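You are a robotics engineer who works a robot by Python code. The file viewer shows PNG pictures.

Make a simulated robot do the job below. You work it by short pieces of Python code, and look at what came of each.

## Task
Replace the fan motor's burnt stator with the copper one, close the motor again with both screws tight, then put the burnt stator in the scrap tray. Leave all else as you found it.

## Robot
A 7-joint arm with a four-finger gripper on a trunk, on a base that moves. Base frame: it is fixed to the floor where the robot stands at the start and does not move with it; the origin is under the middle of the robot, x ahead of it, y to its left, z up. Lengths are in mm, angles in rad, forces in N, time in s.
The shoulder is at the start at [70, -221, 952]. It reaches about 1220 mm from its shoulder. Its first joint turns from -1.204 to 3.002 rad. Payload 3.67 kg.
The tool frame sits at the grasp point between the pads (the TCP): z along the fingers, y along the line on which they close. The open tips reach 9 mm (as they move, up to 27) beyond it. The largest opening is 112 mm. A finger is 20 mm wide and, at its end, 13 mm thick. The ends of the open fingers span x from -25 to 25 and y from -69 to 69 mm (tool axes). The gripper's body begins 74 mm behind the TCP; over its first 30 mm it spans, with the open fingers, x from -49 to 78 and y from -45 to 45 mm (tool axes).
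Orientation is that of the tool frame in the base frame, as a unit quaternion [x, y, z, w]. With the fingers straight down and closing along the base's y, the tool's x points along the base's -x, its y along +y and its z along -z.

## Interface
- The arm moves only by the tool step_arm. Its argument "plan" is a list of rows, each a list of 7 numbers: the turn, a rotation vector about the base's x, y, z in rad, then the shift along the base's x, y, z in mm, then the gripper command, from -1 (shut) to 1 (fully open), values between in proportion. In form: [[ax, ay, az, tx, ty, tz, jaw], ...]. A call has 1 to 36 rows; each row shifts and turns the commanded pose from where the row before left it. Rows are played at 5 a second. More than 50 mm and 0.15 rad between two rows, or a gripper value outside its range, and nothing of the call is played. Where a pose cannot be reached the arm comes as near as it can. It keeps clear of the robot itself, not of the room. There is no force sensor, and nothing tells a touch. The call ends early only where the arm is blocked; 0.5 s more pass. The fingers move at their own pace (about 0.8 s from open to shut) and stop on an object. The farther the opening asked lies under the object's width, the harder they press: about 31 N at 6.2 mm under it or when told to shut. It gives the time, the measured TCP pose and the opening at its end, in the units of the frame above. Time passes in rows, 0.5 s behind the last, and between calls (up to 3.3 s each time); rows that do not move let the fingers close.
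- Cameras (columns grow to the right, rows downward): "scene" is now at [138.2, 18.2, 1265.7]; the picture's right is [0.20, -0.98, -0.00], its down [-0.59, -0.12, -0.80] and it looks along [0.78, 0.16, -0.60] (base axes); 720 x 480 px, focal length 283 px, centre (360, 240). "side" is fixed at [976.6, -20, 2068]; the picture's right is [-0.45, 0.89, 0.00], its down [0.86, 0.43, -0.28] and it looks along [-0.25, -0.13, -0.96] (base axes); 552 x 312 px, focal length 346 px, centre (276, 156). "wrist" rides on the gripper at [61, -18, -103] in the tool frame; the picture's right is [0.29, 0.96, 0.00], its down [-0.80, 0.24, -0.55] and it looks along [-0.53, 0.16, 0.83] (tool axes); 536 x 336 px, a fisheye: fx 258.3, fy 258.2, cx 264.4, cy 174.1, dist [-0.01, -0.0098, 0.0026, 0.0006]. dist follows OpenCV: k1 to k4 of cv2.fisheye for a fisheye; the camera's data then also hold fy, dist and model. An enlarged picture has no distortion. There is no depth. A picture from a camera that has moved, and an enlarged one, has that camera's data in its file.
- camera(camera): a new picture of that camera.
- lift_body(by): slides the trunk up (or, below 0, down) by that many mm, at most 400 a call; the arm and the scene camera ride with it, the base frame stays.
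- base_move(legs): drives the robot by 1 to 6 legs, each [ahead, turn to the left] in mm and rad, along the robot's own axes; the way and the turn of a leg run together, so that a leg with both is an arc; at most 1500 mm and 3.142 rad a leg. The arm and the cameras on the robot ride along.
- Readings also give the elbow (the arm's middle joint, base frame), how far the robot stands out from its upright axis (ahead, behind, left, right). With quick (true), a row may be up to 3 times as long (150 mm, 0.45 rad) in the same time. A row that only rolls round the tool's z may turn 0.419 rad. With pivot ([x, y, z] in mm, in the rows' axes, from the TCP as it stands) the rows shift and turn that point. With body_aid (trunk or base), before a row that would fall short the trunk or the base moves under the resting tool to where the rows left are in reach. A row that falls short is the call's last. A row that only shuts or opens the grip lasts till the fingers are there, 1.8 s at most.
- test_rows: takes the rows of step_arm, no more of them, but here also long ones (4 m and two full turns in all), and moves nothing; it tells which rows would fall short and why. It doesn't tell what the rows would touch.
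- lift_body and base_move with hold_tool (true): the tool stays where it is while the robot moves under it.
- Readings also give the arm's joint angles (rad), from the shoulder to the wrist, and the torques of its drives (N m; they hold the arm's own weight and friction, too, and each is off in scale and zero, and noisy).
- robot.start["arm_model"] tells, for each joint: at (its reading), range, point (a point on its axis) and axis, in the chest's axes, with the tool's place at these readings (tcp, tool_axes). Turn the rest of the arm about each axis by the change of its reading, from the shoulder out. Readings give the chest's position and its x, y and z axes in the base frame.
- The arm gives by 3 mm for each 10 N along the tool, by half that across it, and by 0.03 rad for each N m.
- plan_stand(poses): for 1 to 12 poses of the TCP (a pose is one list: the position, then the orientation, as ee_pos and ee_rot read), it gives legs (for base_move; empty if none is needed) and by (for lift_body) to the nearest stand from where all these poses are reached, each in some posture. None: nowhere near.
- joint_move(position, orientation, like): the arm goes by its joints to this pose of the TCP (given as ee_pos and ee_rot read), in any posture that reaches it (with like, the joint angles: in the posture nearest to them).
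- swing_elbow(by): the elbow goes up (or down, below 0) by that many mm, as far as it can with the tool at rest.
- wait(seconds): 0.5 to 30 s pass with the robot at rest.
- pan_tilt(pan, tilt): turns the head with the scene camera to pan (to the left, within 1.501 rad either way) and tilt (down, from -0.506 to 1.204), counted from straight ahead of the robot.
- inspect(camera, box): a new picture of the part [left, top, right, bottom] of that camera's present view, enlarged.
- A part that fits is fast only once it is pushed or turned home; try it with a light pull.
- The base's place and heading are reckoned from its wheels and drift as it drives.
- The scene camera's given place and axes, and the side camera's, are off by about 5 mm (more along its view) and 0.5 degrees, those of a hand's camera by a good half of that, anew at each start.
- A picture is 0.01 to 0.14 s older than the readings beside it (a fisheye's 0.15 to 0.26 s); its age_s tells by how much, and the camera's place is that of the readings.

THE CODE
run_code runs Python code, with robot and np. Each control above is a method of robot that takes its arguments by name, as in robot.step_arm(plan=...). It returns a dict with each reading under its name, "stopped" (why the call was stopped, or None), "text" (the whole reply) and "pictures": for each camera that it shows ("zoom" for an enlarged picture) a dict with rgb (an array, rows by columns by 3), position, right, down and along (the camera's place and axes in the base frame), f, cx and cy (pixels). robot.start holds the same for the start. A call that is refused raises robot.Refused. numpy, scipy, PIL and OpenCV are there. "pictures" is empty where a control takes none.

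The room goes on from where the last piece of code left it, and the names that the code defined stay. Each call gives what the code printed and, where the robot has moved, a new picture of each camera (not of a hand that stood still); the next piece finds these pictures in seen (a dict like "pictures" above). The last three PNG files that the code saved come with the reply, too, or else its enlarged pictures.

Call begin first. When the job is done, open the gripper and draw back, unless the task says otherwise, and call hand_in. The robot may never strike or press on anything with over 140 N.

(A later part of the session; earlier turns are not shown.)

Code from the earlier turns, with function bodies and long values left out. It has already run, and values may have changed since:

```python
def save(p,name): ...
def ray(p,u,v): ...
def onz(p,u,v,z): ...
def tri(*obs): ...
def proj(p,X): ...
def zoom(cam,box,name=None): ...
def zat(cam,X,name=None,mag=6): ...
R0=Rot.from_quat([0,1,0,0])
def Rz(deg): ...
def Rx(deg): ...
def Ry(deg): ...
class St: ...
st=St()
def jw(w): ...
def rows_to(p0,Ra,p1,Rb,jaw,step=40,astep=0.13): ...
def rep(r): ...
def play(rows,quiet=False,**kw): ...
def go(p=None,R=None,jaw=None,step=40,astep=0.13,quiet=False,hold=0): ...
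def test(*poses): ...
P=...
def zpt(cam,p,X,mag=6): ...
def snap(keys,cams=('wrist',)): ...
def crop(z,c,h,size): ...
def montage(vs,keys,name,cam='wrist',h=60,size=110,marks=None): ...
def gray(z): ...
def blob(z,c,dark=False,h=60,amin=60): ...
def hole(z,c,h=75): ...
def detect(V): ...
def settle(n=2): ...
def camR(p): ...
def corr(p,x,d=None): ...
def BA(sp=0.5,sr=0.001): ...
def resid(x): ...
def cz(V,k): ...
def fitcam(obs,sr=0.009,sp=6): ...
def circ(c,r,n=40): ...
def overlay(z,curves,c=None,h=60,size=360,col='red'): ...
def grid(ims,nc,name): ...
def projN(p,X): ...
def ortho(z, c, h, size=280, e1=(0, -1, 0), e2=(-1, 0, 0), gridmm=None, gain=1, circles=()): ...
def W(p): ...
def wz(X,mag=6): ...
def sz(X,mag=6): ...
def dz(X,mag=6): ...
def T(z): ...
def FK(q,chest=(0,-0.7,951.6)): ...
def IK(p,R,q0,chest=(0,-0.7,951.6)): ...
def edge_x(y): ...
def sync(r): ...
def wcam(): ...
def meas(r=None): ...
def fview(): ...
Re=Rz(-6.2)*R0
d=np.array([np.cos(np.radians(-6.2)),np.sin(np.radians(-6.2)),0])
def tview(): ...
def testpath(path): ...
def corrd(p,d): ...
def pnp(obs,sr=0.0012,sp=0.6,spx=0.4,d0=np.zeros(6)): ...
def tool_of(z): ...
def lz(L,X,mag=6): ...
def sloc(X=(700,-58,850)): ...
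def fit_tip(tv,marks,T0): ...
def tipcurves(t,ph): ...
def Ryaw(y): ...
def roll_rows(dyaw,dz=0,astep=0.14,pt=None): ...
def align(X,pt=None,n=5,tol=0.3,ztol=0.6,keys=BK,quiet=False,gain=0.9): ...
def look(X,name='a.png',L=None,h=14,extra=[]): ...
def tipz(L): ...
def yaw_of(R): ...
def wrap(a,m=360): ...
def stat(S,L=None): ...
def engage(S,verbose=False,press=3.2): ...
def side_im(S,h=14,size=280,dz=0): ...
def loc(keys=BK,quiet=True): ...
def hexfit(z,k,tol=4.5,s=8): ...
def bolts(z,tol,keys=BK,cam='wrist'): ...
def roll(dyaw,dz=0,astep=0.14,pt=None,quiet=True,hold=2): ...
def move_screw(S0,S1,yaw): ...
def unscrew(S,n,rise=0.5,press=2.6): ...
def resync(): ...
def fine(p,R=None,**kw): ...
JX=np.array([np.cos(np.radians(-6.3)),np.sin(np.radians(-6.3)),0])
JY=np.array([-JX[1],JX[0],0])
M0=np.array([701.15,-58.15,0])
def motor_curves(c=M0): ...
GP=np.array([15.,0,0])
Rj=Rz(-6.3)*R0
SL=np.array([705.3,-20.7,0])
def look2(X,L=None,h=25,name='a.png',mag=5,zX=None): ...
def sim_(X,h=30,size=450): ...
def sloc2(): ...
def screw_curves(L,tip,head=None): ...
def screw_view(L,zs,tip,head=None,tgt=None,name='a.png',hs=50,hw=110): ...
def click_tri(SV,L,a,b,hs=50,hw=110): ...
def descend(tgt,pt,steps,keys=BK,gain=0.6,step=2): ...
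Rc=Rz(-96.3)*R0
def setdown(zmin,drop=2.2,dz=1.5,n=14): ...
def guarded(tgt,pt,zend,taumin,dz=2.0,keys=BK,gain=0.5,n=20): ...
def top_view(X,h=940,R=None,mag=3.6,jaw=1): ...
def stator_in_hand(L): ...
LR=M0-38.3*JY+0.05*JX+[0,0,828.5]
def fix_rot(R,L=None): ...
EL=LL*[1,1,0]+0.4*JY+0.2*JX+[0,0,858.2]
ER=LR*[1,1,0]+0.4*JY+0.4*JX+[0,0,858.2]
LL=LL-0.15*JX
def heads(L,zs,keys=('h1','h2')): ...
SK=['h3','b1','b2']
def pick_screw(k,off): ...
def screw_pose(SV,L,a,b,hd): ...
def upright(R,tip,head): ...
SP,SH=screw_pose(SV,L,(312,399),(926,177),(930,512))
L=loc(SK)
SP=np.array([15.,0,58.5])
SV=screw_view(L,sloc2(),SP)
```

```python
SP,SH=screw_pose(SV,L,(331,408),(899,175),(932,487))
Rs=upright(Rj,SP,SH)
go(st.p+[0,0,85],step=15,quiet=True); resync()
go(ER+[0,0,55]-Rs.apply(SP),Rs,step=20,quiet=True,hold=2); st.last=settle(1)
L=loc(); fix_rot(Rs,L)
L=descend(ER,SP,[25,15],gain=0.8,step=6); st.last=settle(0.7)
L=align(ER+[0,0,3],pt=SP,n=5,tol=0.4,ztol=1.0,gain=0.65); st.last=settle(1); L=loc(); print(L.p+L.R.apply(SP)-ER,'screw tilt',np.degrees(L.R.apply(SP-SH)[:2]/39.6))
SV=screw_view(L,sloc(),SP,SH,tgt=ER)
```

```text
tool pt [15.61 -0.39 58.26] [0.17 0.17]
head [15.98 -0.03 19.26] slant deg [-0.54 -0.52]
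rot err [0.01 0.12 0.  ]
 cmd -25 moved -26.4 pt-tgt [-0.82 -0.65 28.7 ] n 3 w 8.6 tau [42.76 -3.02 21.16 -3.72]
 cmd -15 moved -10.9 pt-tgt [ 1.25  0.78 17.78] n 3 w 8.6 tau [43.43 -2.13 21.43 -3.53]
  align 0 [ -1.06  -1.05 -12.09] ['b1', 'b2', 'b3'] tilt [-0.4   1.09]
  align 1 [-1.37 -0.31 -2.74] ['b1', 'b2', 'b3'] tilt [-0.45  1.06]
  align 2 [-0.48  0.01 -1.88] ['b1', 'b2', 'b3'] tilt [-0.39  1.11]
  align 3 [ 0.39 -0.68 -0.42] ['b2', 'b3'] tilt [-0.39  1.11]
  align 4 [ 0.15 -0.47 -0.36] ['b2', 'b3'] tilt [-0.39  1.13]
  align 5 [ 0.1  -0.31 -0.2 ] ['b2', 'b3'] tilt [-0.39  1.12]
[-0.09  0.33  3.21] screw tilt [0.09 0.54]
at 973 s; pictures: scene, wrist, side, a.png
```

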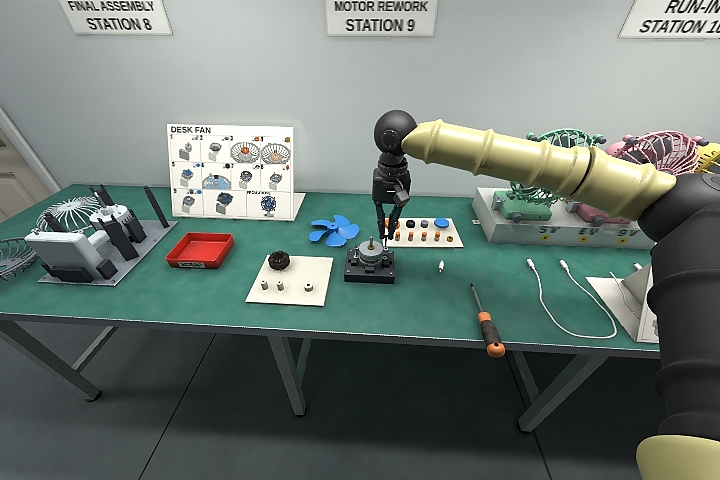

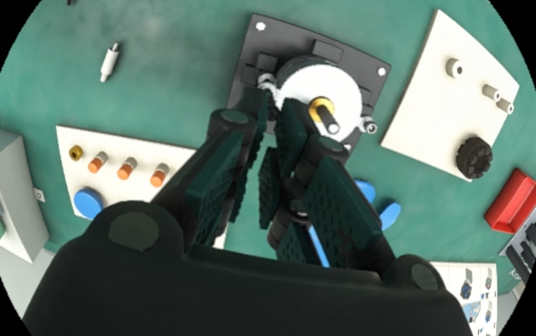

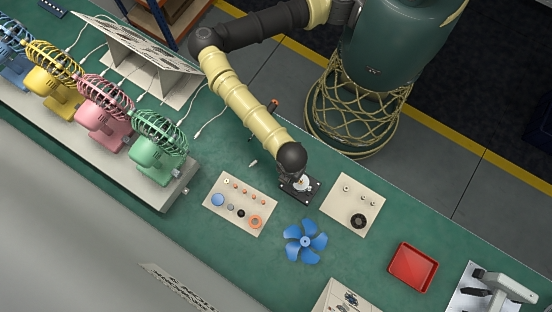

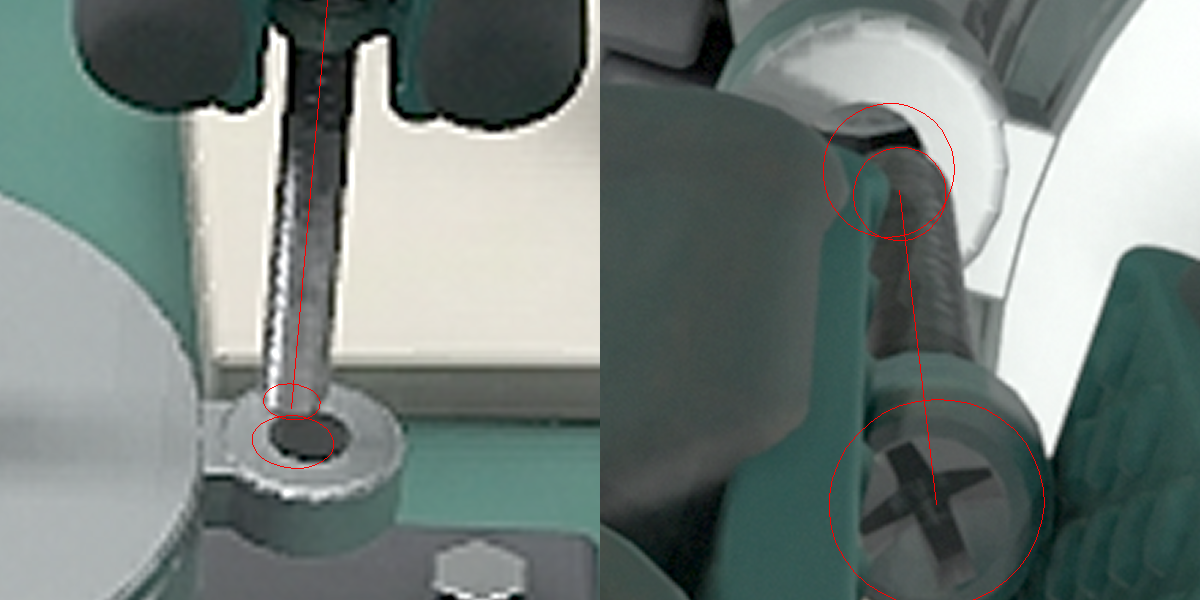

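```python
go(st.p+[8,0,6],quiet=True,hold=2); st.last=settle(1); L=loc(quiet=False); zs=sloc(); zz=lz(L,ER+[0,0,-10])
ims=[ortho(z,X,8,size=400,e1=-JY,e2=-JX,gridmm=1,circles=[r_],gain=1.3) for X,r_ in ((ER,2.85),(LR,2.45)) for z in (zz,zs)]
zl=lz(L,EL)
ims+=[ortho(z,X,8,size=400,e1=-JY,e2=-JX,gridmm=1,circles=[r_],gain=1.3) for X,r_ in ((EL*[1,1,0]+[0,0,867.3],3.7),(LL,2.45)) for z in (zl,zs)]
grid(ims,4,'a.png')
```

```text
loc [720.63 -97.97 927.35] ['b1', 'b2', 'b3'] res 0.11 d [-0.   -0.    0.09] [ 0.68 -0.31 -0.34] ee [720.3, -98.6, 928.2]
at 975 s; pictures: scene, wrist, side, a.png
```

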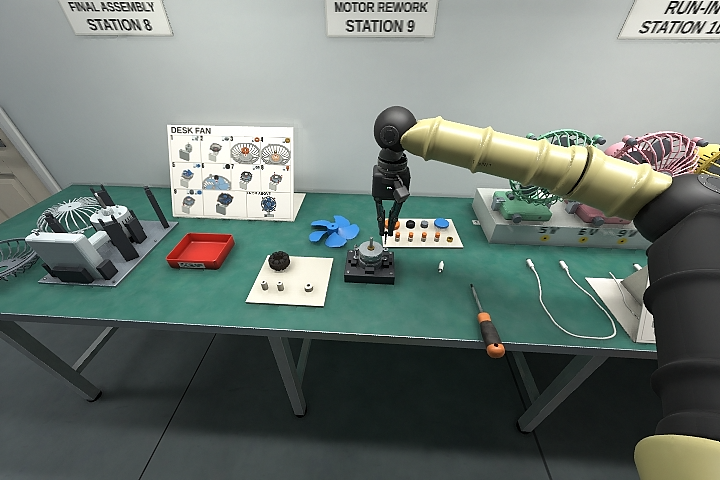

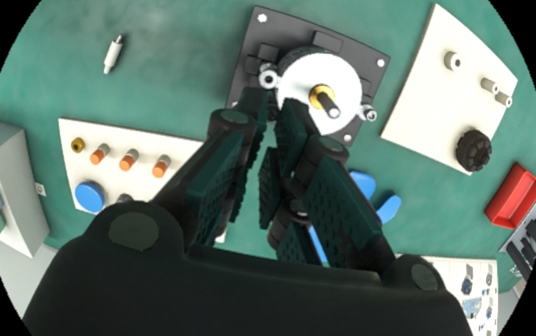

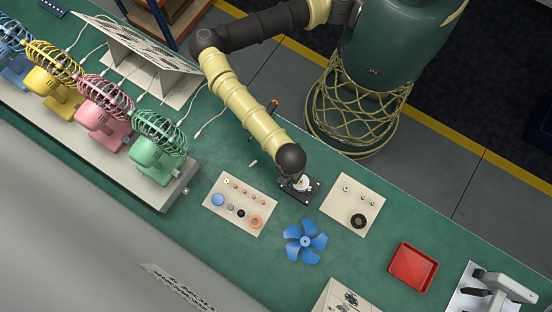

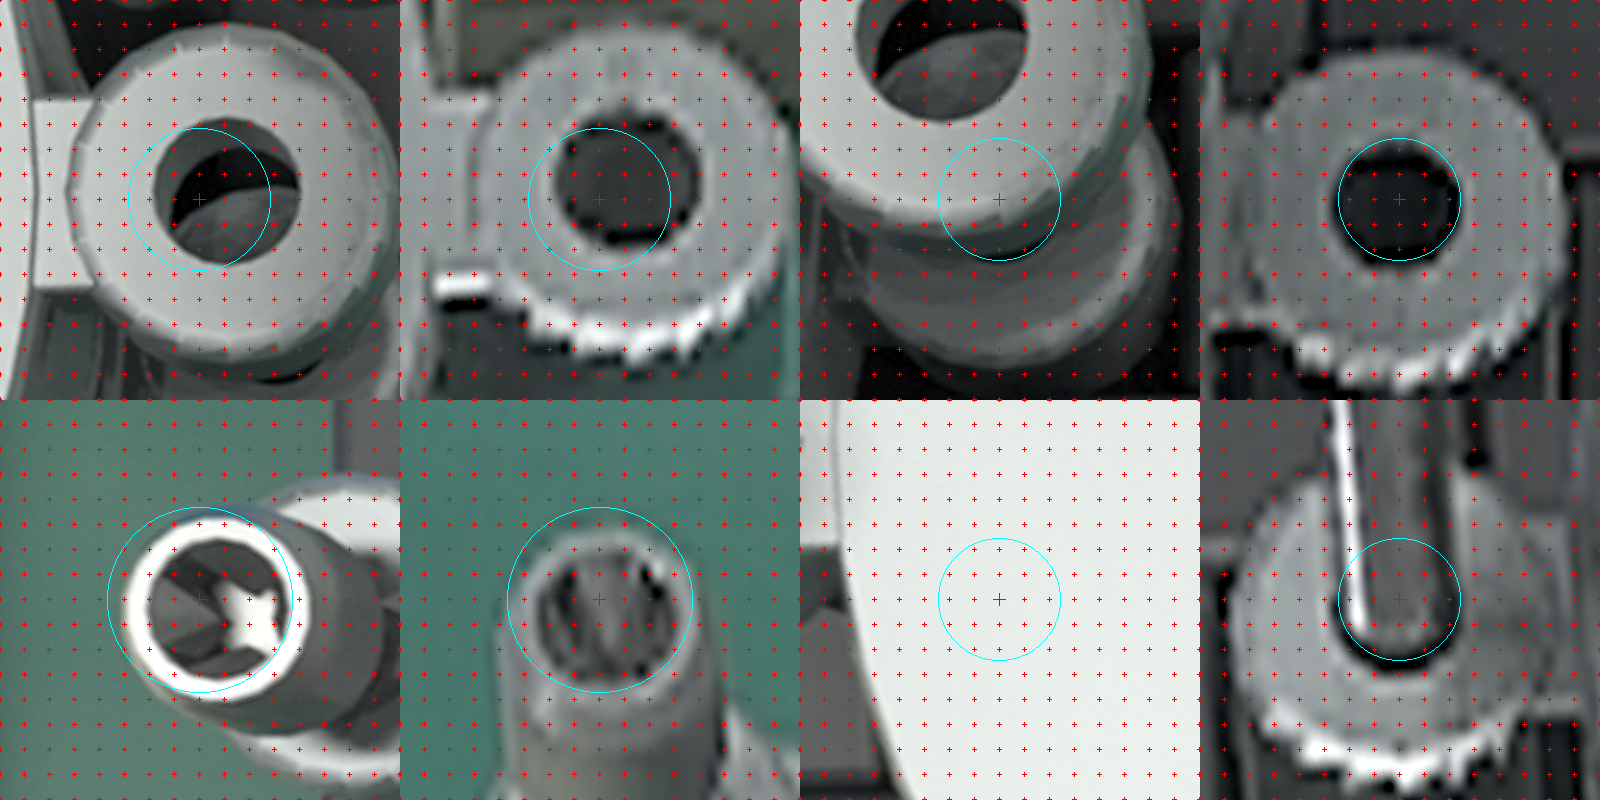

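```python
ER2=ER+0.35*JX-1.1*JY; LR2=LR-0.15*JX
go(R=Rx(-0.4)*st.R,quiet=True)
L=align(ER2+[0,0,3],pt=SP,n=6,tol=0.4,ztol=1.0,gain=0.7)
L=guarded(ER2,SP,ER2[2]-4,41.0,dz=1.8,gain=0.4)
if st.last['joint torques'][0]>41.0:
    L=guarded(LR2,SP,LR2[2]+3,40.8,dz=5,gain=0.45)
st.last=settle(0.7); L=loc(); print('screw tilt',np.degrees(L.R.apply(SP-SH)[:2]/39.6))
SV=screw_view(L,sloc(),SP,SH,tgt=LR2)
```

```text
align 0 [-7.12 -1.94 -6.61] ['b1', 'b2', 'b3'] tilt [-0.42  0.52]
  align 1 [-3.48  0.28 -2.  ] ['b1', 'b2', 'b3'] tilt [-0.51  0.52]
  align 2 [ 0.02  0.1  -1.27] ['b1', 'b2', 'b3'] tilt [-0.41  0.56]
  align 3 [-0.38 -0.05  0.56] ['b1', 'b2', 'b3'] tilt [-0.47  0.6 ]
 pt-tgt [-0.45 -0.34  1.27] n 3 w 8.6 tau [42.6  -2.73 21.35 -3.5  -0.19 -0.1   0.02]
 pt-tgt [-0.92 -0.85 -0.31] n 3 w 8.6 tau [42.21 -2.98 21.63 -3.51 -0.11 -0.06  0.05]
 pt-tgt [ 1.09 -0.42 -2.25] n 3 w 8.6 tau [42.56 -2.41 21.56 -3.18 -0.3  -0.11  0.11]
 pt-tgt [ 0.14 -0.04 -3.23] n 3 w 8.6 tau [42.65 -2.5  21.61 -3.01 -0.22 -0.02  0.13]
 pt-tgt [-0.5  -0.8  -4.39] n 3 w 8.6 tau [42.27 -1.86 21.22 -3.03 -0.32  0.02  0.1 ]
 pt-tgt [ 0.32 -0.07 20.48] n 3 w 8.6 tau [42.66 -2.68 21.38 -3.12 -0.22 -0.12  0.12]
 pt-tgt [-0.45  0.3  15.41] n 3 w 8.6 tau [42.57 -2.88 21.49 -3.52 -0.21 -0.12  0.07]
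 pt-tgt [ 0.4   0.6  11.28] n 3 w 8.6 tau [43.23 -2.17 21.36 -2.72 -0.25 -0.07  0.08]
 pt-tgt [0.41 0.1  4.25] n 3 w 8.6 tau [43.23 -2.48 21.71 -2.92 -0.11 -0.13  0.08]
 pt-tgt [ 0.5  -0.11  4.19] n 3 w 8.6 tau [42.98 -2.46 21.5  -2.93 -0.26 -0.12  0.15]
 pt-tgt [ 0.74 -0.25  1.61] n 3 w 8.6 tau [42.49 -2.08 21.21 -2.68 -0.21 -0.14  0.16]
screw tilt [ 0.02 -0.04]
at 988 s; pictures: scene, wrist, side, a.png
```

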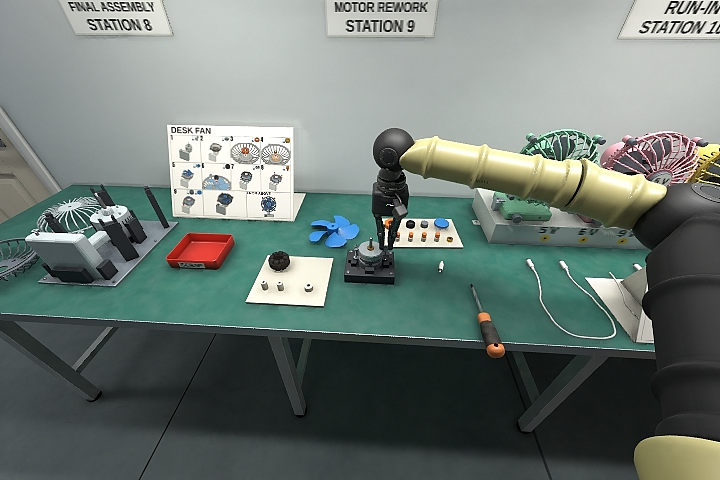

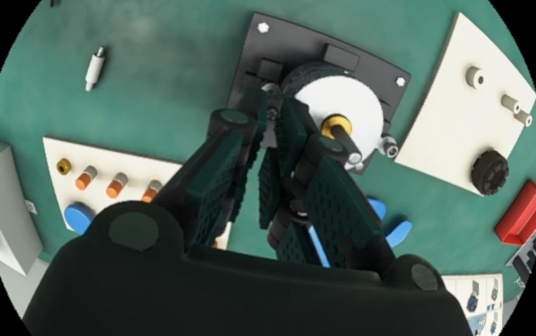

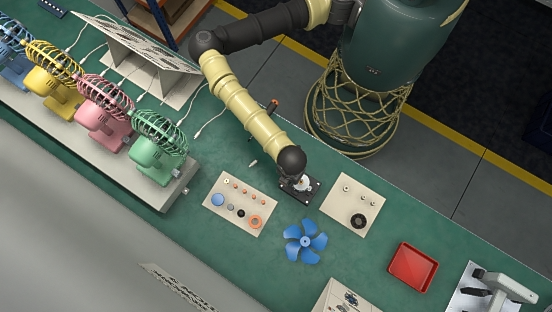

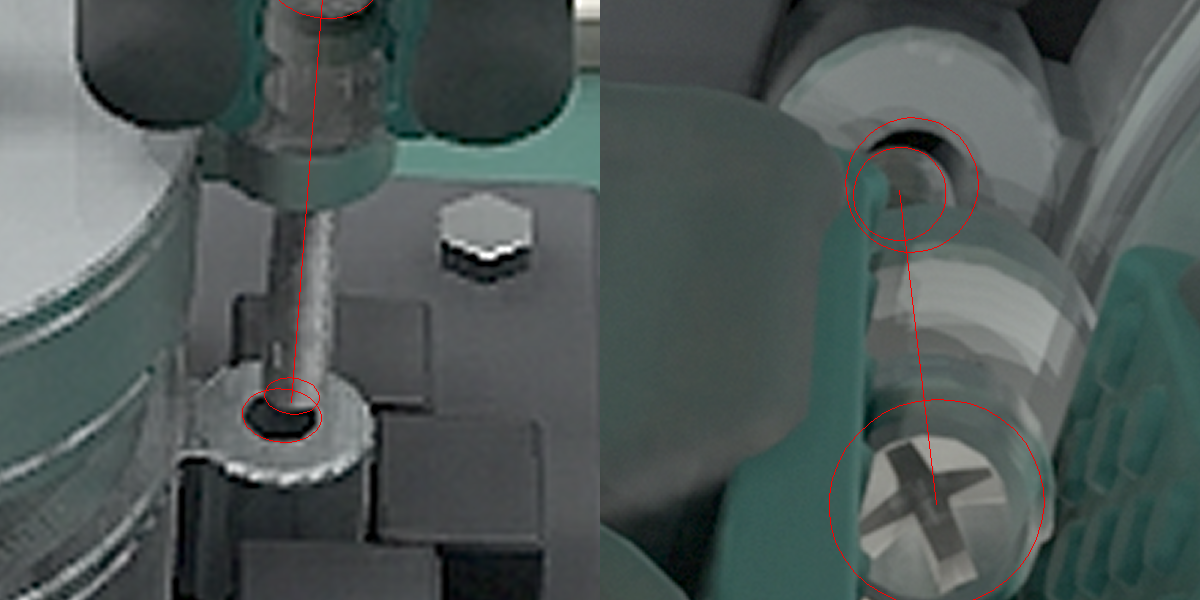

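```python
LR3=LR2+0.2*JY
L=align(LR3+[0,0,1.5],pt=SP,n=6,tol=0.3,ztol=0.8,gain=0.55)
L=guarded(LR3,SP,LR3[2]-2.5,41.0,dz=1.0,gain=0.4,n=7)
st.last=settle(0.7); L=loc(); print('head top z',(L.p+L.R.apply(SH))[2])
SV=screw_view(L,sloc(),SP,SH,tgt=LR2)
```

```text
align 0 [0.07 0.81 0.19] ['b1', 'b2', 'b3'] tilt [-0.46  0.53]
  align 1 [0.06 0.78 0.18] ['b1', 'b2', 'b3'] tilt [-0.45  0.53]
  align 2 [ 0.81  0.04 -0.49] ['b1', 'b2', 'b3'] tilt [-0.47  0.57]
  align 3 [ 0.04 -0.62  0.58] ['b1', 'b2', 'b3'] tilt [-0.48  0.56]
  align 4 [-0.26 -0.79 -0.22] ['b1', 'b2', 'b3'] tilt [-0.47  0.63]
  align 5 [-0.23 -0.38 -0.34] ['b1', 'b2', 'b3'] tilt [-0.5   0.62]
  align 6 [-0.24 -0.37 -0.34] ['b1', 'b2', 'b3'] tilt [-0.49  0.62]
 pt-tgt [0.21 0.4  1.77] n 3 w 8.6 tau [42.88 -2.13 21.23 -2.38 -0.23 -0.03  0.13]
 pt-tgt [-0.47  0.12  0.45] n 3 w 8.6 tau [42.58 -2.17 21.16 -3.21 -0.17  0.05  0.13]
 pt-tgt [ 0.02  0.46 -0.03] n 3 w 8.6 tau [43.53 -2.26 22.25 -2.76 -0.33 -0.19  0.05]
 pt-tgt [ 0.1  -0.08 -0.98] n 3 w 8.6 tau [41.31 -2.14 20.14 -3.23 -0.33  0.11  0.03]
 pt-tgt [-0.04 -0.23 -1.01] n 3 w 8.6 tau [38.49 -4.05 17.6  -2.3  -0.12 -0.61  0.16]
 touch
head top z 866.9706918880833
at 996 s; pictures: scene, wrist, side, a.png
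```

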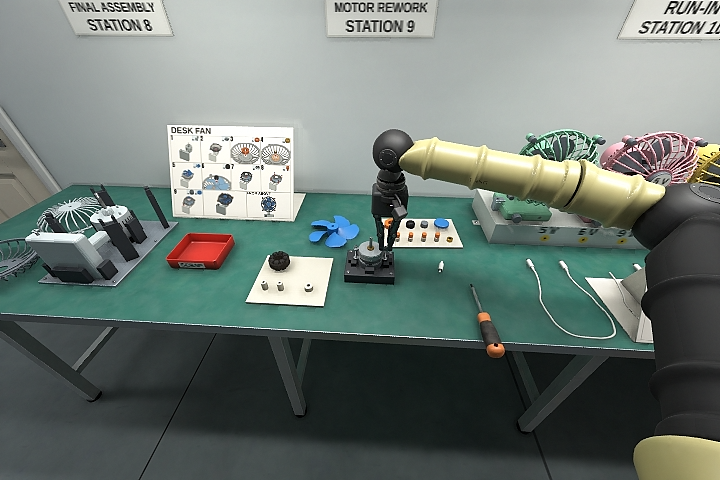

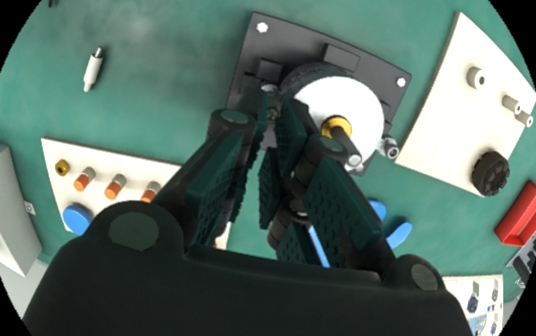

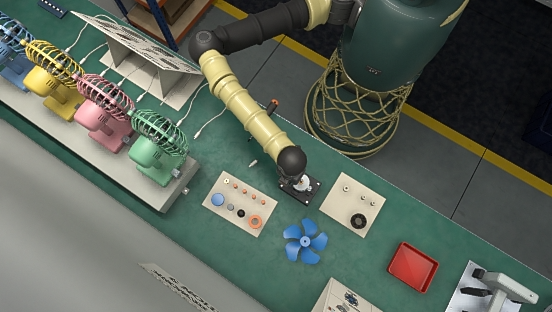

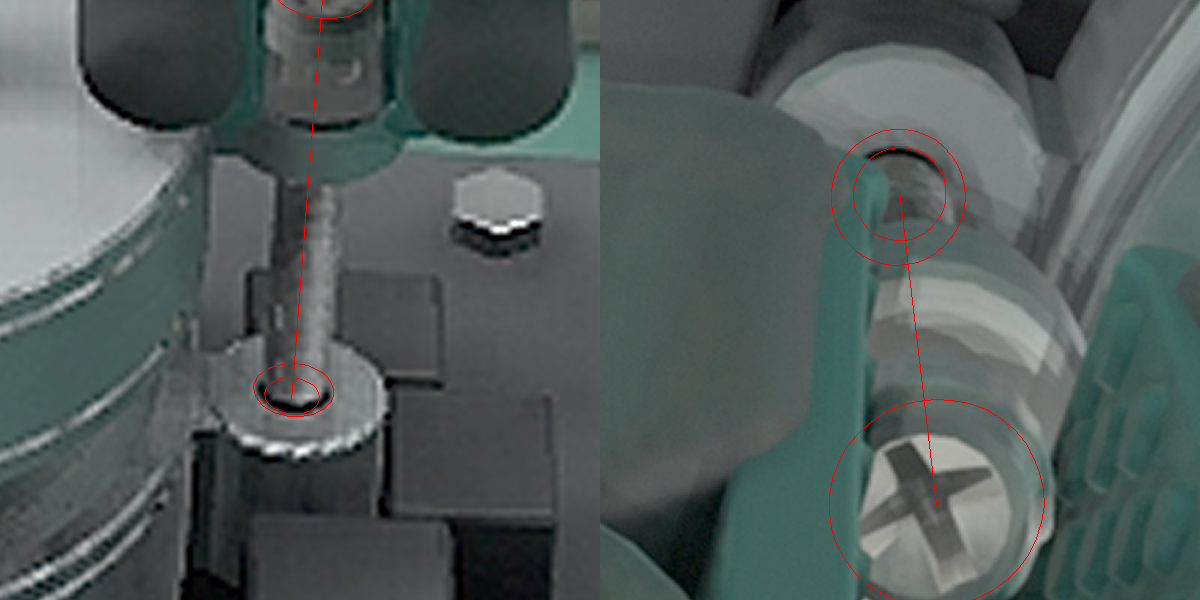

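```python
go(st.p+[0,0,2.0],quiet=True)
go(jaw=jw(14),hold=2,quiet=True); go(jaw=jw(22),hold=1,quiet=True)
go(st.p+[0,0,50],step=8,quiet=True,hold=1); resync()
go(R=Rc,quiet=True)
ims=[]
for X in (LR,LL):
    top_view(X+[0,6,0],h=940,mag=6); st.last=settle(1); L=loc(quiet=False); zt=lz(L,X+[0,0,38],6); print(zt['position']-X)
    ims+= [ortho(zt,X*[1,1,0]+[0,0,867.2],8,size=640,gridmm=1,circles=[3.7],gain=1.0)]
grid(ims[::-1],2,'a.png')
ortho(sloc(),M0+[0,0,850],50,size=900,e1=-JY,e2=(0,0,-1),gridmm=5,gain=1.5).crop((0,200,900,900)).save('c.png')
```

```text
loc [696.83 -89.57 940.98] ['b1', 'b2', 'b3', 'b4'] res 0.17 d [ 0.    0.02 -0.04] [-0.47 -0.16  0.06] ee [697.0, -88.8, 940.6]
loc [696.89 -89.49 941.1 ] ['b1', 'b2', 'b3', 'b4'] res 0.19 d [ 0.01  0.03 -0.04] [-0.51 -0.05  0.18] ee [697.0, -88.8, 940.6]
[  0.91   0.37 231.66]
loc [706.26 -13.29 940.86] ['b1', 'b2'] res 0.05 d [-0.    0.02 -0.02] [0.08 0.53 0.75] ee [707.0, -12.7, 941.8]
loc [706.29 -13.02 940.87] ['b1', 'b2'] res 0.04 d [ 0.02  0.01 -0.02] [0.09 1.01 0.75] ee [706.9, -12.9, 941.8]
[  2.15   1.27 231.43]
at 1008 s; pictures: scene, wrist, side, a.png, c.png
```

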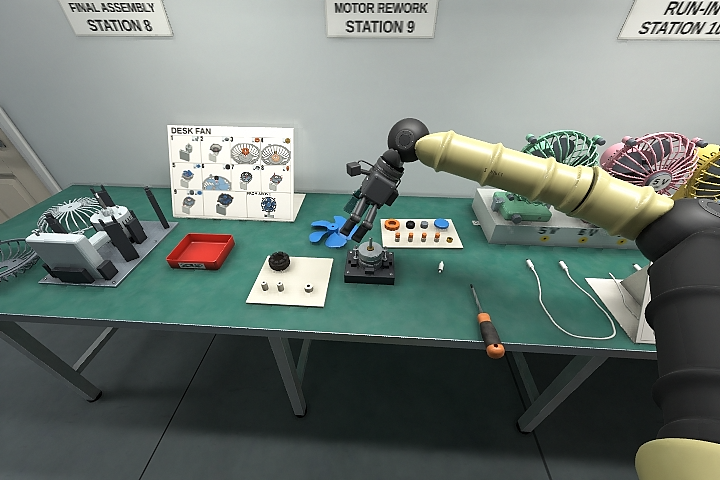

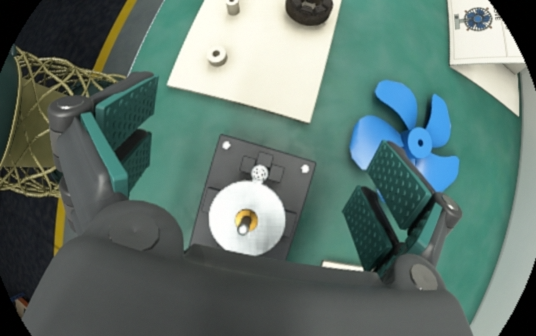

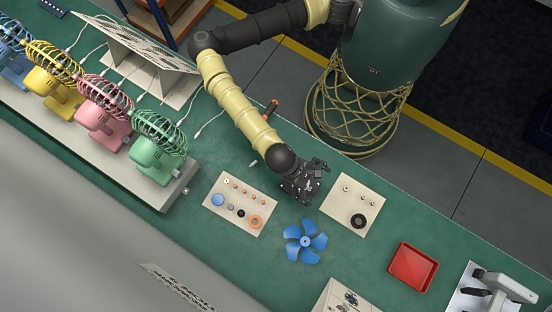

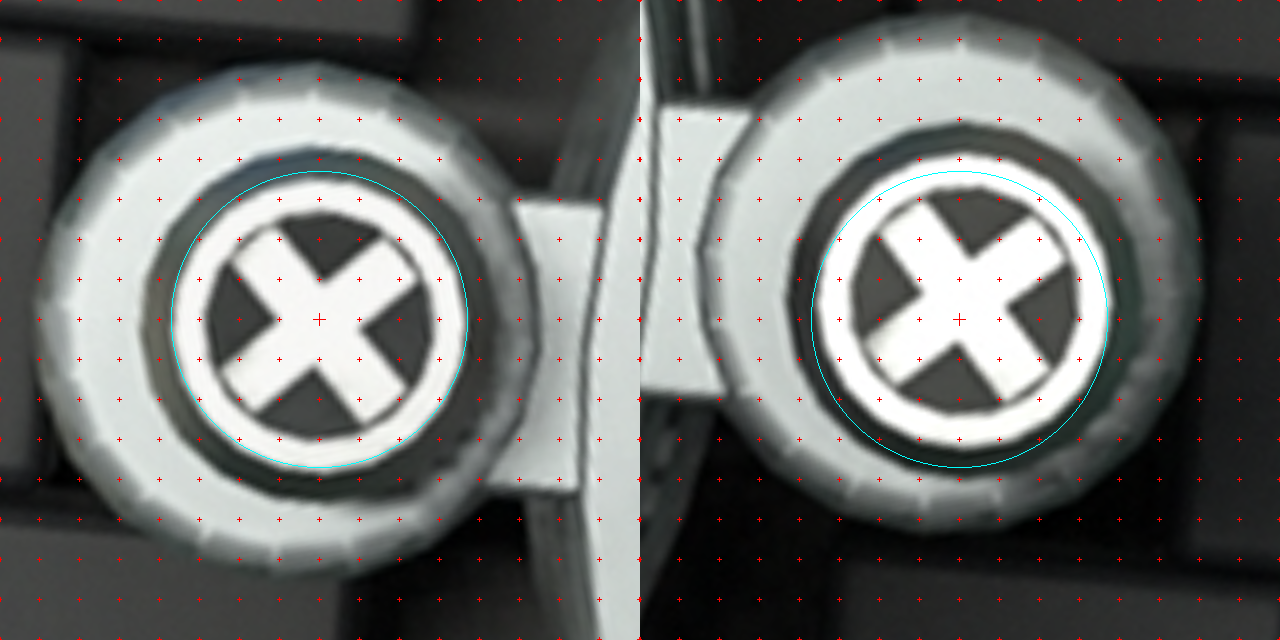

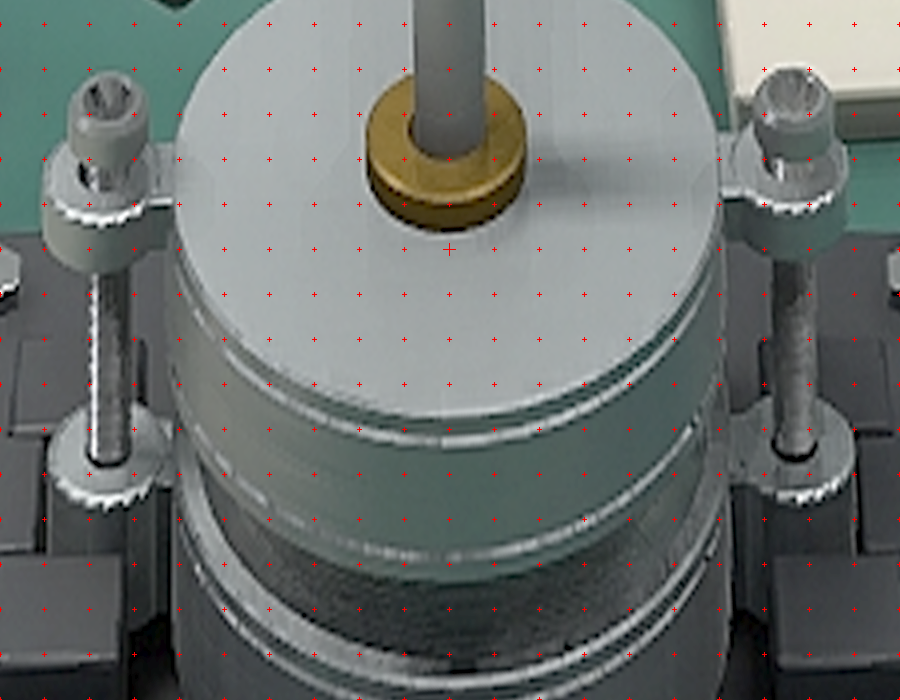

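```python
HP={'scrL':LL*[1,1,0]+[-0.15,0,0],'scrR':LR*[1,1,0]+[0.35,-0.1,0]}; SLOT={'scrL':39.3,'scrR':36.9}
go([620,-200,950],Rz(-50)*R0,step=25,quiet=True)
r=robot.lift_body(by=275,hold_tool=True); st.last=r; print(r['trunk travel left (down, up)']); robot.pan_tilt(pan=-0.1,tilt=0.95); st.last=settle(0.5); resync()
go([520,-303,900],Re,jaw=jw(70),quiet=True); st.last=settle(1.5)
e1=wz([510,-305,795],1.7)
go([530,-255,880],Rz(-6.2)*Rx(-30)*Rz(-90)*R0,jaw=1,quiet=True); st.last=settle(1.5)
e2=wz([520,-305,795],1.65)
print(e1['position'],e2['position'])
c=np.array([480,-299.6,797])+50*d
d=np.array([np.cos(np.radians(-6.2)),np.sin(np.radians(-6.2)),0]); n=np.array([-d[1],d[0],0]); c=np.array([480,-299.6,797])+50*d
A=ortho(e1,c,120,size=1200,e1=d,e2=-n,gridmm=10,gain=1.5).crop((0,450,1200,750)); Bq=ortho(e2,c,120,size=1200,e1=d,e2=(0,0,-1),gridmm=10,gain=1.5).crop((0,450,1200,750))
grid([A,Bq],1,'c.png')
```

```text
[-740.0, 100.0]
[ 460.01 -311.06 1000.24] [ 523.01 -151.52  941.18]
at 1024 s; pictures: scene, wrist, side, c.png
```

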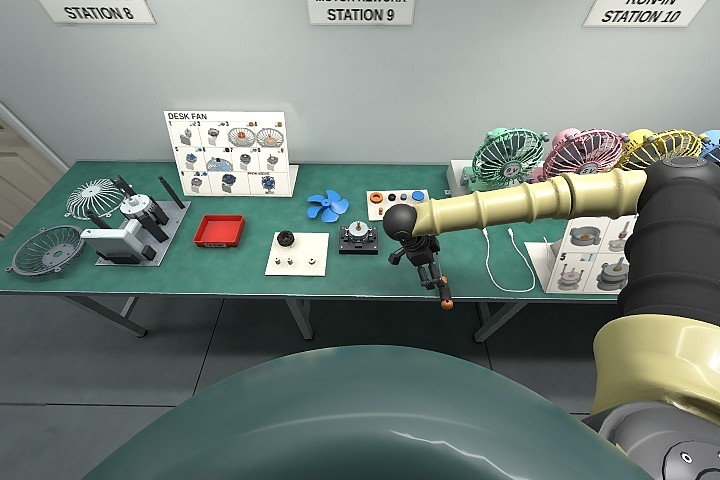

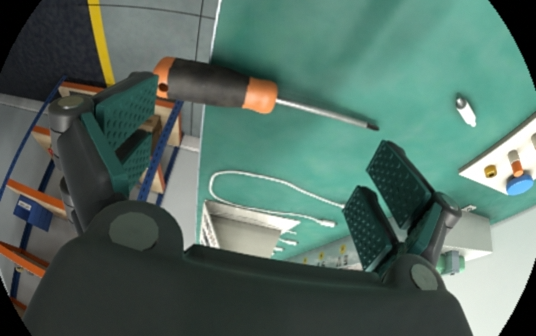

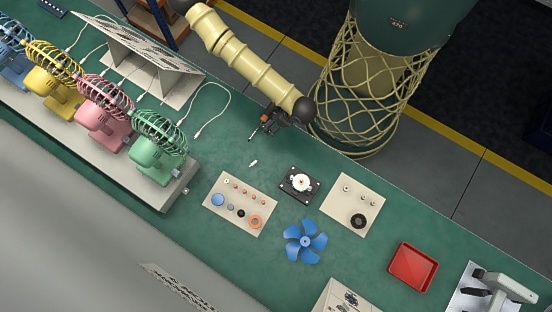

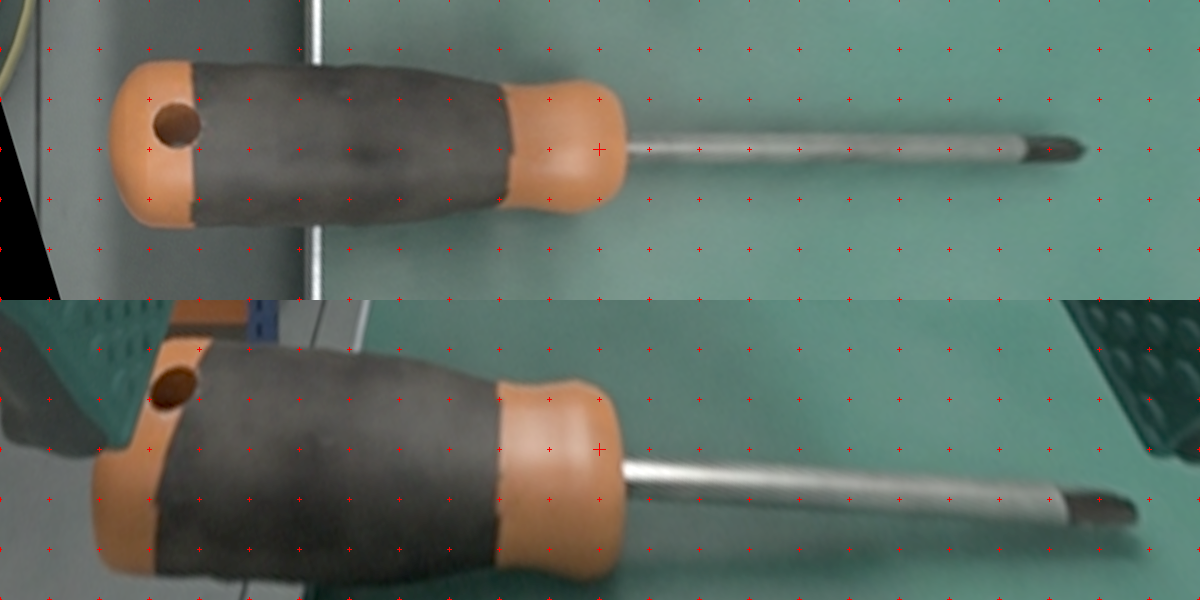

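```python
Rh=Rz(-6.3)*Ry(-86.7)*Rz(180)*R0; dh=Rh.apply([0,0,1]); G=np.array([443.0,-294.6,796.7])
path=[([560,-300,910],Rz(-100)*R0),([560,-300,910],Rz(-186.2)*R0),([580,-310,905],Rz(-6.2)*Ry(-45)*Rz(180)*R0),([540,-310,895],Rh),([390,-291,865],Rh),([390,-291,806],Rh)]
if testpath(path):
    for p,R in path: r=go(p,R,jaw=jw(56),step=25,astep=0.12,quiet=True)
    st.last=settle(1); fine(G-50*dh,Rh)
    go(st.p+42*dh,step=8,jaw=jw(46),quiet=True,hold=2); fine(G-8*dh,Rh)
    go(st.p+7.5*dh,step=2,quiet=True,hold=2); fine(G,Rh); st.last=settle(0.7)
    save(dz([460,-296,797],6),'b.png'); ims=[]; tview(); grid(ims,1,'a.png')
```

```text
every row is in reach
fine: at [ 393.14 -288.76  801.02] err [-0.24  0.37  1.44] cmd-off [-0.94 -0.93 -0.03] rerr [-0.05  0.04  0.15] w 56.7
fine: at [ 435.5  -294.53  797.45] err [ 0.44 -0.81  0.29] cmd-off [-0.61 -0.25  0.16] rerr [-0.03  0.11  0.17] w 45.5
fine: at [ 444.72 -294.47  797.06] err [1.72 0.13 0.36] cmd-off [ 2.24 -0.89 -0.75] rerr [0.05 0.08 0.18] w 45.5
at 1050 s; pictures: scene, wrist, side, b.png, a.png
```

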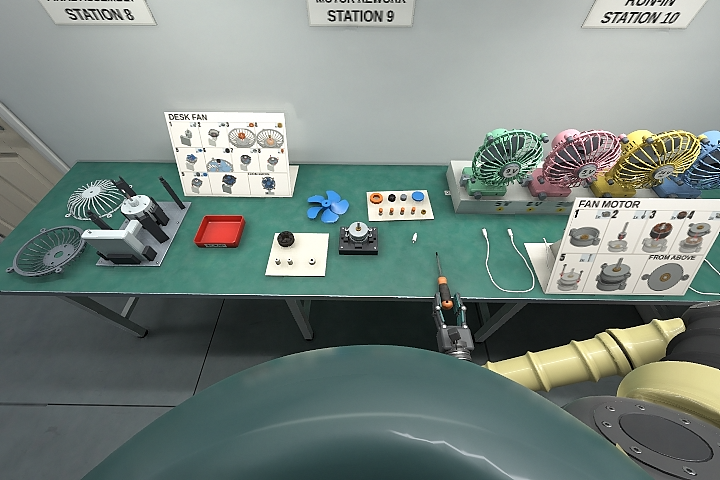

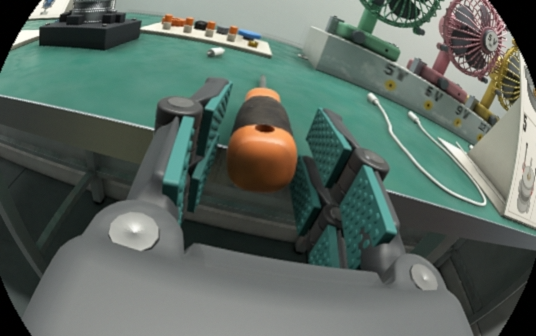

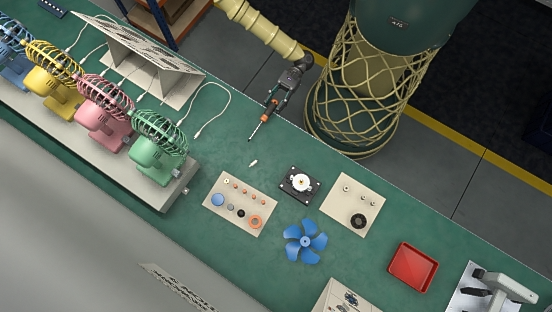

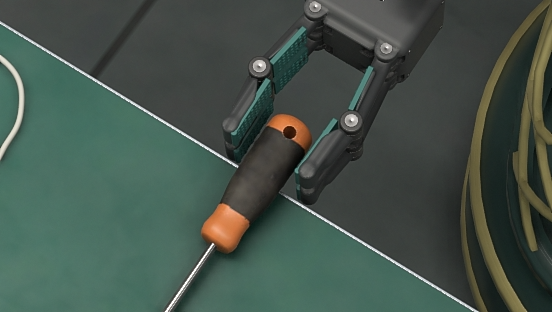

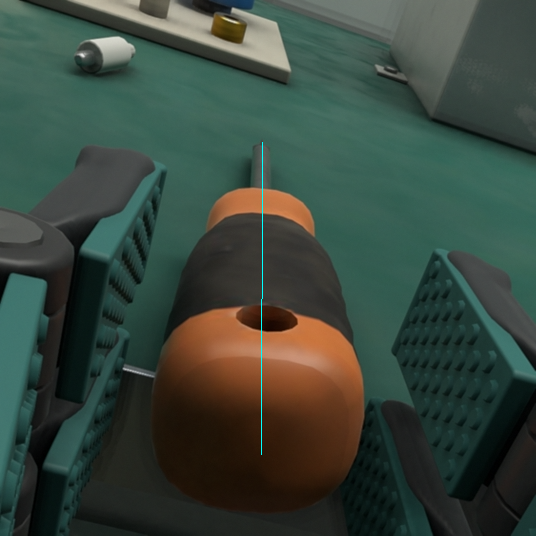

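```python
ims=[];tview();grid(ims,1,'a.png')
```

```text
at 1050 s; pictures: a.png
```

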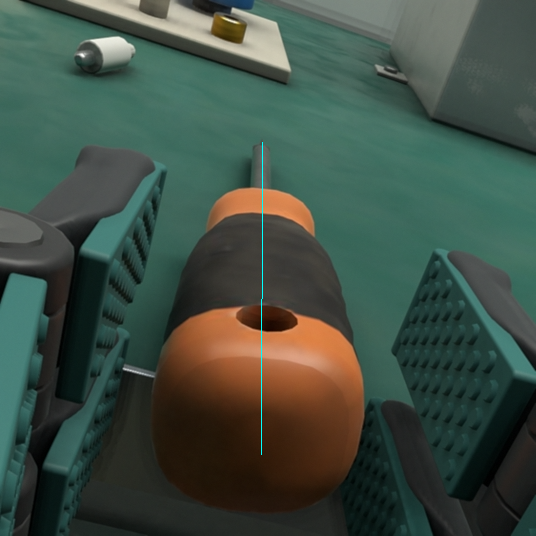

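```python
r=go(jaw=-1,hold=3); print(r['gripper_width']); park_pose=meas(); print(park_pose[0],park_pose[1].as_quat())
ims=[];tview()
r=go(st.p+[0,0,8],step=3,hold=2); tview(); print(r['gripper_width'])
grid(ims,2,'a.png')
```

```text
t 1051.5 pos [ 444.3 -294.5  796.7] err [ 0.44  0.04 -0.18] rerr(deg) [0.07 0.29 0.13] w 31.8 stop None
   q [ 0.71  1.1   1.1   2.22 -1.12  1.67  2.11] tau [13.52 18.92  6.42 11.17 -1.39  0.89  0.13]
31.8
[ 444.15 -294.47  797.4 ] [ 0.73 -0.04  0.69  0.04]
t 1052.6 pos [ 444.1 -296.   804. ] err [ 0.24 -1.46 -0.88] rerr(deg) [ 0.07  0.45 -0.03] w 31.8 stop None
   q [ 0.72  1.1   1.1   2.24 -1.11  1.67  2.1 ] tau [13.42 17.43  7.95 12.05 -2.    1.04  0.17]
31.8
at 1053 s; pictures: scene, wrist, side, a.png
```

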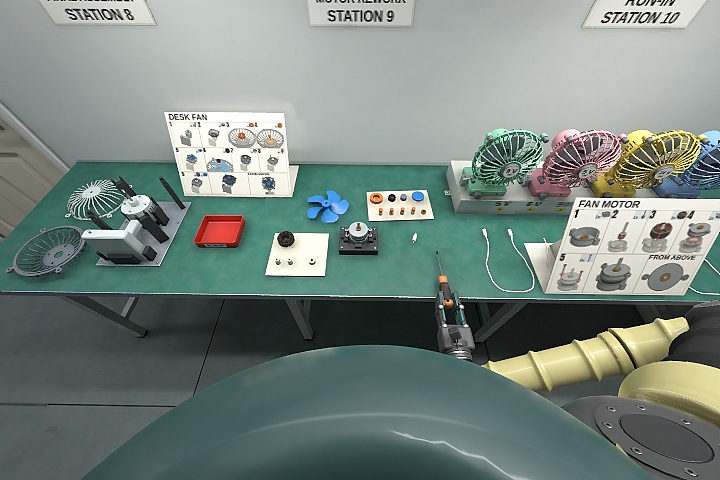

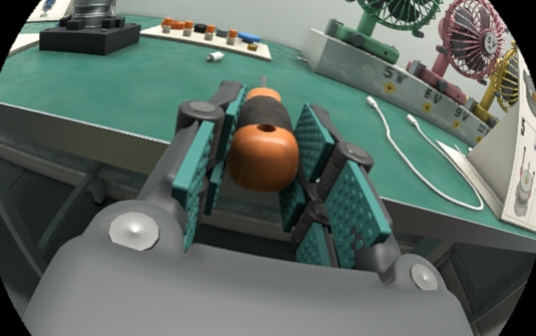

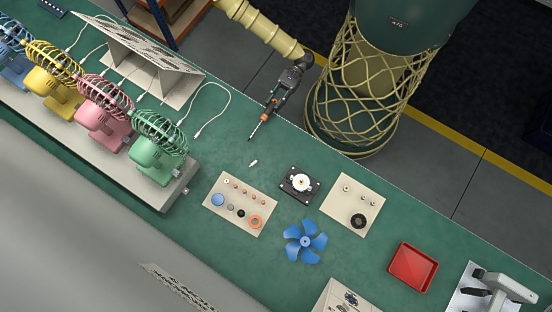

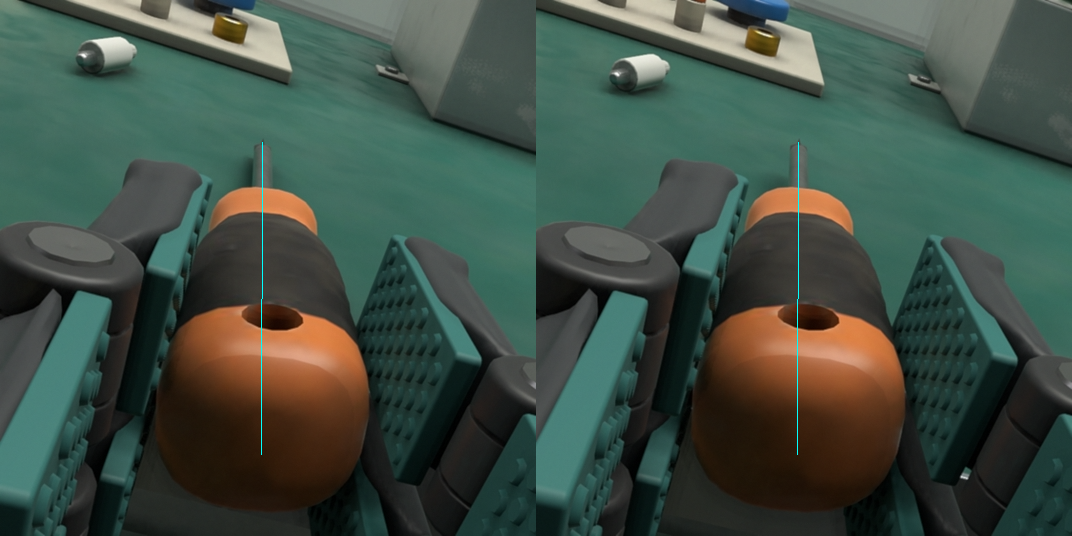

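```python
up_path=[([445,-300,850],Rh),([540,-305,900],Rh),([620,-300,985],Rz(-6.2)*Ry(-45)*Rz(180)*R0),([640,-200,1080],Rz(-186.2)*R0)]
print(testpath(up_path))
```

```text
every row is in reach
True
at 1053 s; pictures: scene, wrist, side
```

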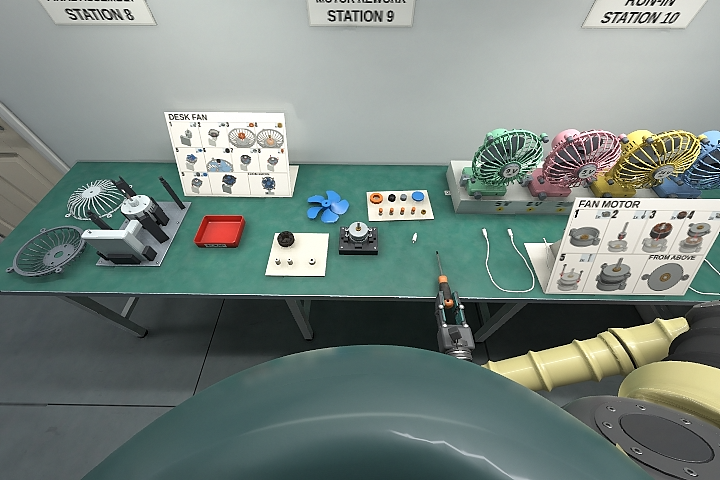

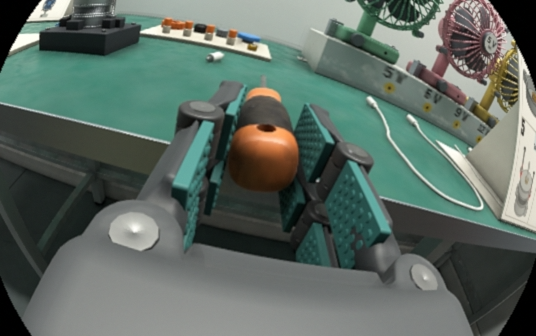

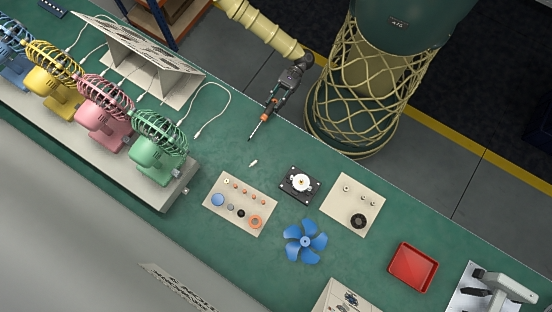

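```python
for p_,R_ in up_path:
    r=go(p_,R_,step=15,astep=0.07)
    if r['stopped']: break
else:
    r=robot.lift_body(by=-220,hold_tool=True); print(r['text'][:600])
    r=robot.pan_tilt(pan=-0.13,tilt=0.72)
    st.last=settle(1.5); resync(); st.yaw=-186.2; print(st.p, yaw_of(st.R), yaw_of(meas()[1]))
    ims=[];tview(); grid(ims,1,'a.png')
```

```text
t 1053.9 pos [ 446.  -299.6  849.4] err [ 1.   0.4 -0.6] rerr(deg) [0.16 0.26 0.13] w 31.8 stop None
   q [ 0.76  1.17  1.11  2.34 -1.1   1.65  2.05] tau [13.71 18.82  8.33 13.01 -1.97  0.91  0.08]
t 1056.1 pos [ 541.8 -305.8  899.8] err [ 1.8 -0.8 -0.2] rerr(deg) [0.16 0.1  0.3 ] w 31.8 stop None
   q [ 0.91  1.2   1.21  2.34 -0.9   1.5   2.01] tau [18.03 15.35 11.96 11.03 -2.1   0.77  0.12]
t 1058.8 pos [ 621.1 -298.7  982.5] err [ 1.1  1.3 -2.5] rerr(deg) [-0.22  0.05  0.15] w 31.8 stop None
   q [1.33 1.26 1.44 2.41 0.45 1.25 1.5 ] tau [24.12  5.89 17.77  4.3  -1.48 -0.22  0.05]
t 1061.5 pos [ 642.2 -200.6 1080.1] err [ 2.2 -0.6  0.1] rerr(deg) [-0.11  0.12  0.36] w 31.8 stop None
   q [1.6  0.94 1.57 2.07 1.6  1.59 1.24] tau [35.95 -0.68 20.64 -0.91 -0.27 -0.14  0.12]
t: 1065.4
ee_pos: [642.3, -201.1, 1079.7]
ee_rot: [0.999, -0.051, 0.0, 0.001]
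gripper_width: 31.8
joint angles: [1.852, 0.885, 1.716, 1.955, 1.881, 1.836, 1.229]
joint torques: [36.35, -5.41, 19.7, -5.15, -0.31, -0.16, 0.1]
elbow: [414.0, -599.9, 1163.9]
trunk travel left (down, up): [-510.0, 330.0]
robot x, y, heading: [0.3, -0.7, 0.002]
stands out: [731.0, 280.0, 300.0, 686.0]
chest position: [1.0, 0.4, 1062.1]
chest axes: [[1.0, 0.0, -0.0003], [0.0, 1.0, 0.0006], [0.0003, -0.0006, 1.0]]
head pan, tilt: [-0.101, 0.948]
[ 641.45 -201.52 1079.85] 173.80000000000004 174.11218943171363
at 1068 s; pictures: scene, wrist, side, a.png
```

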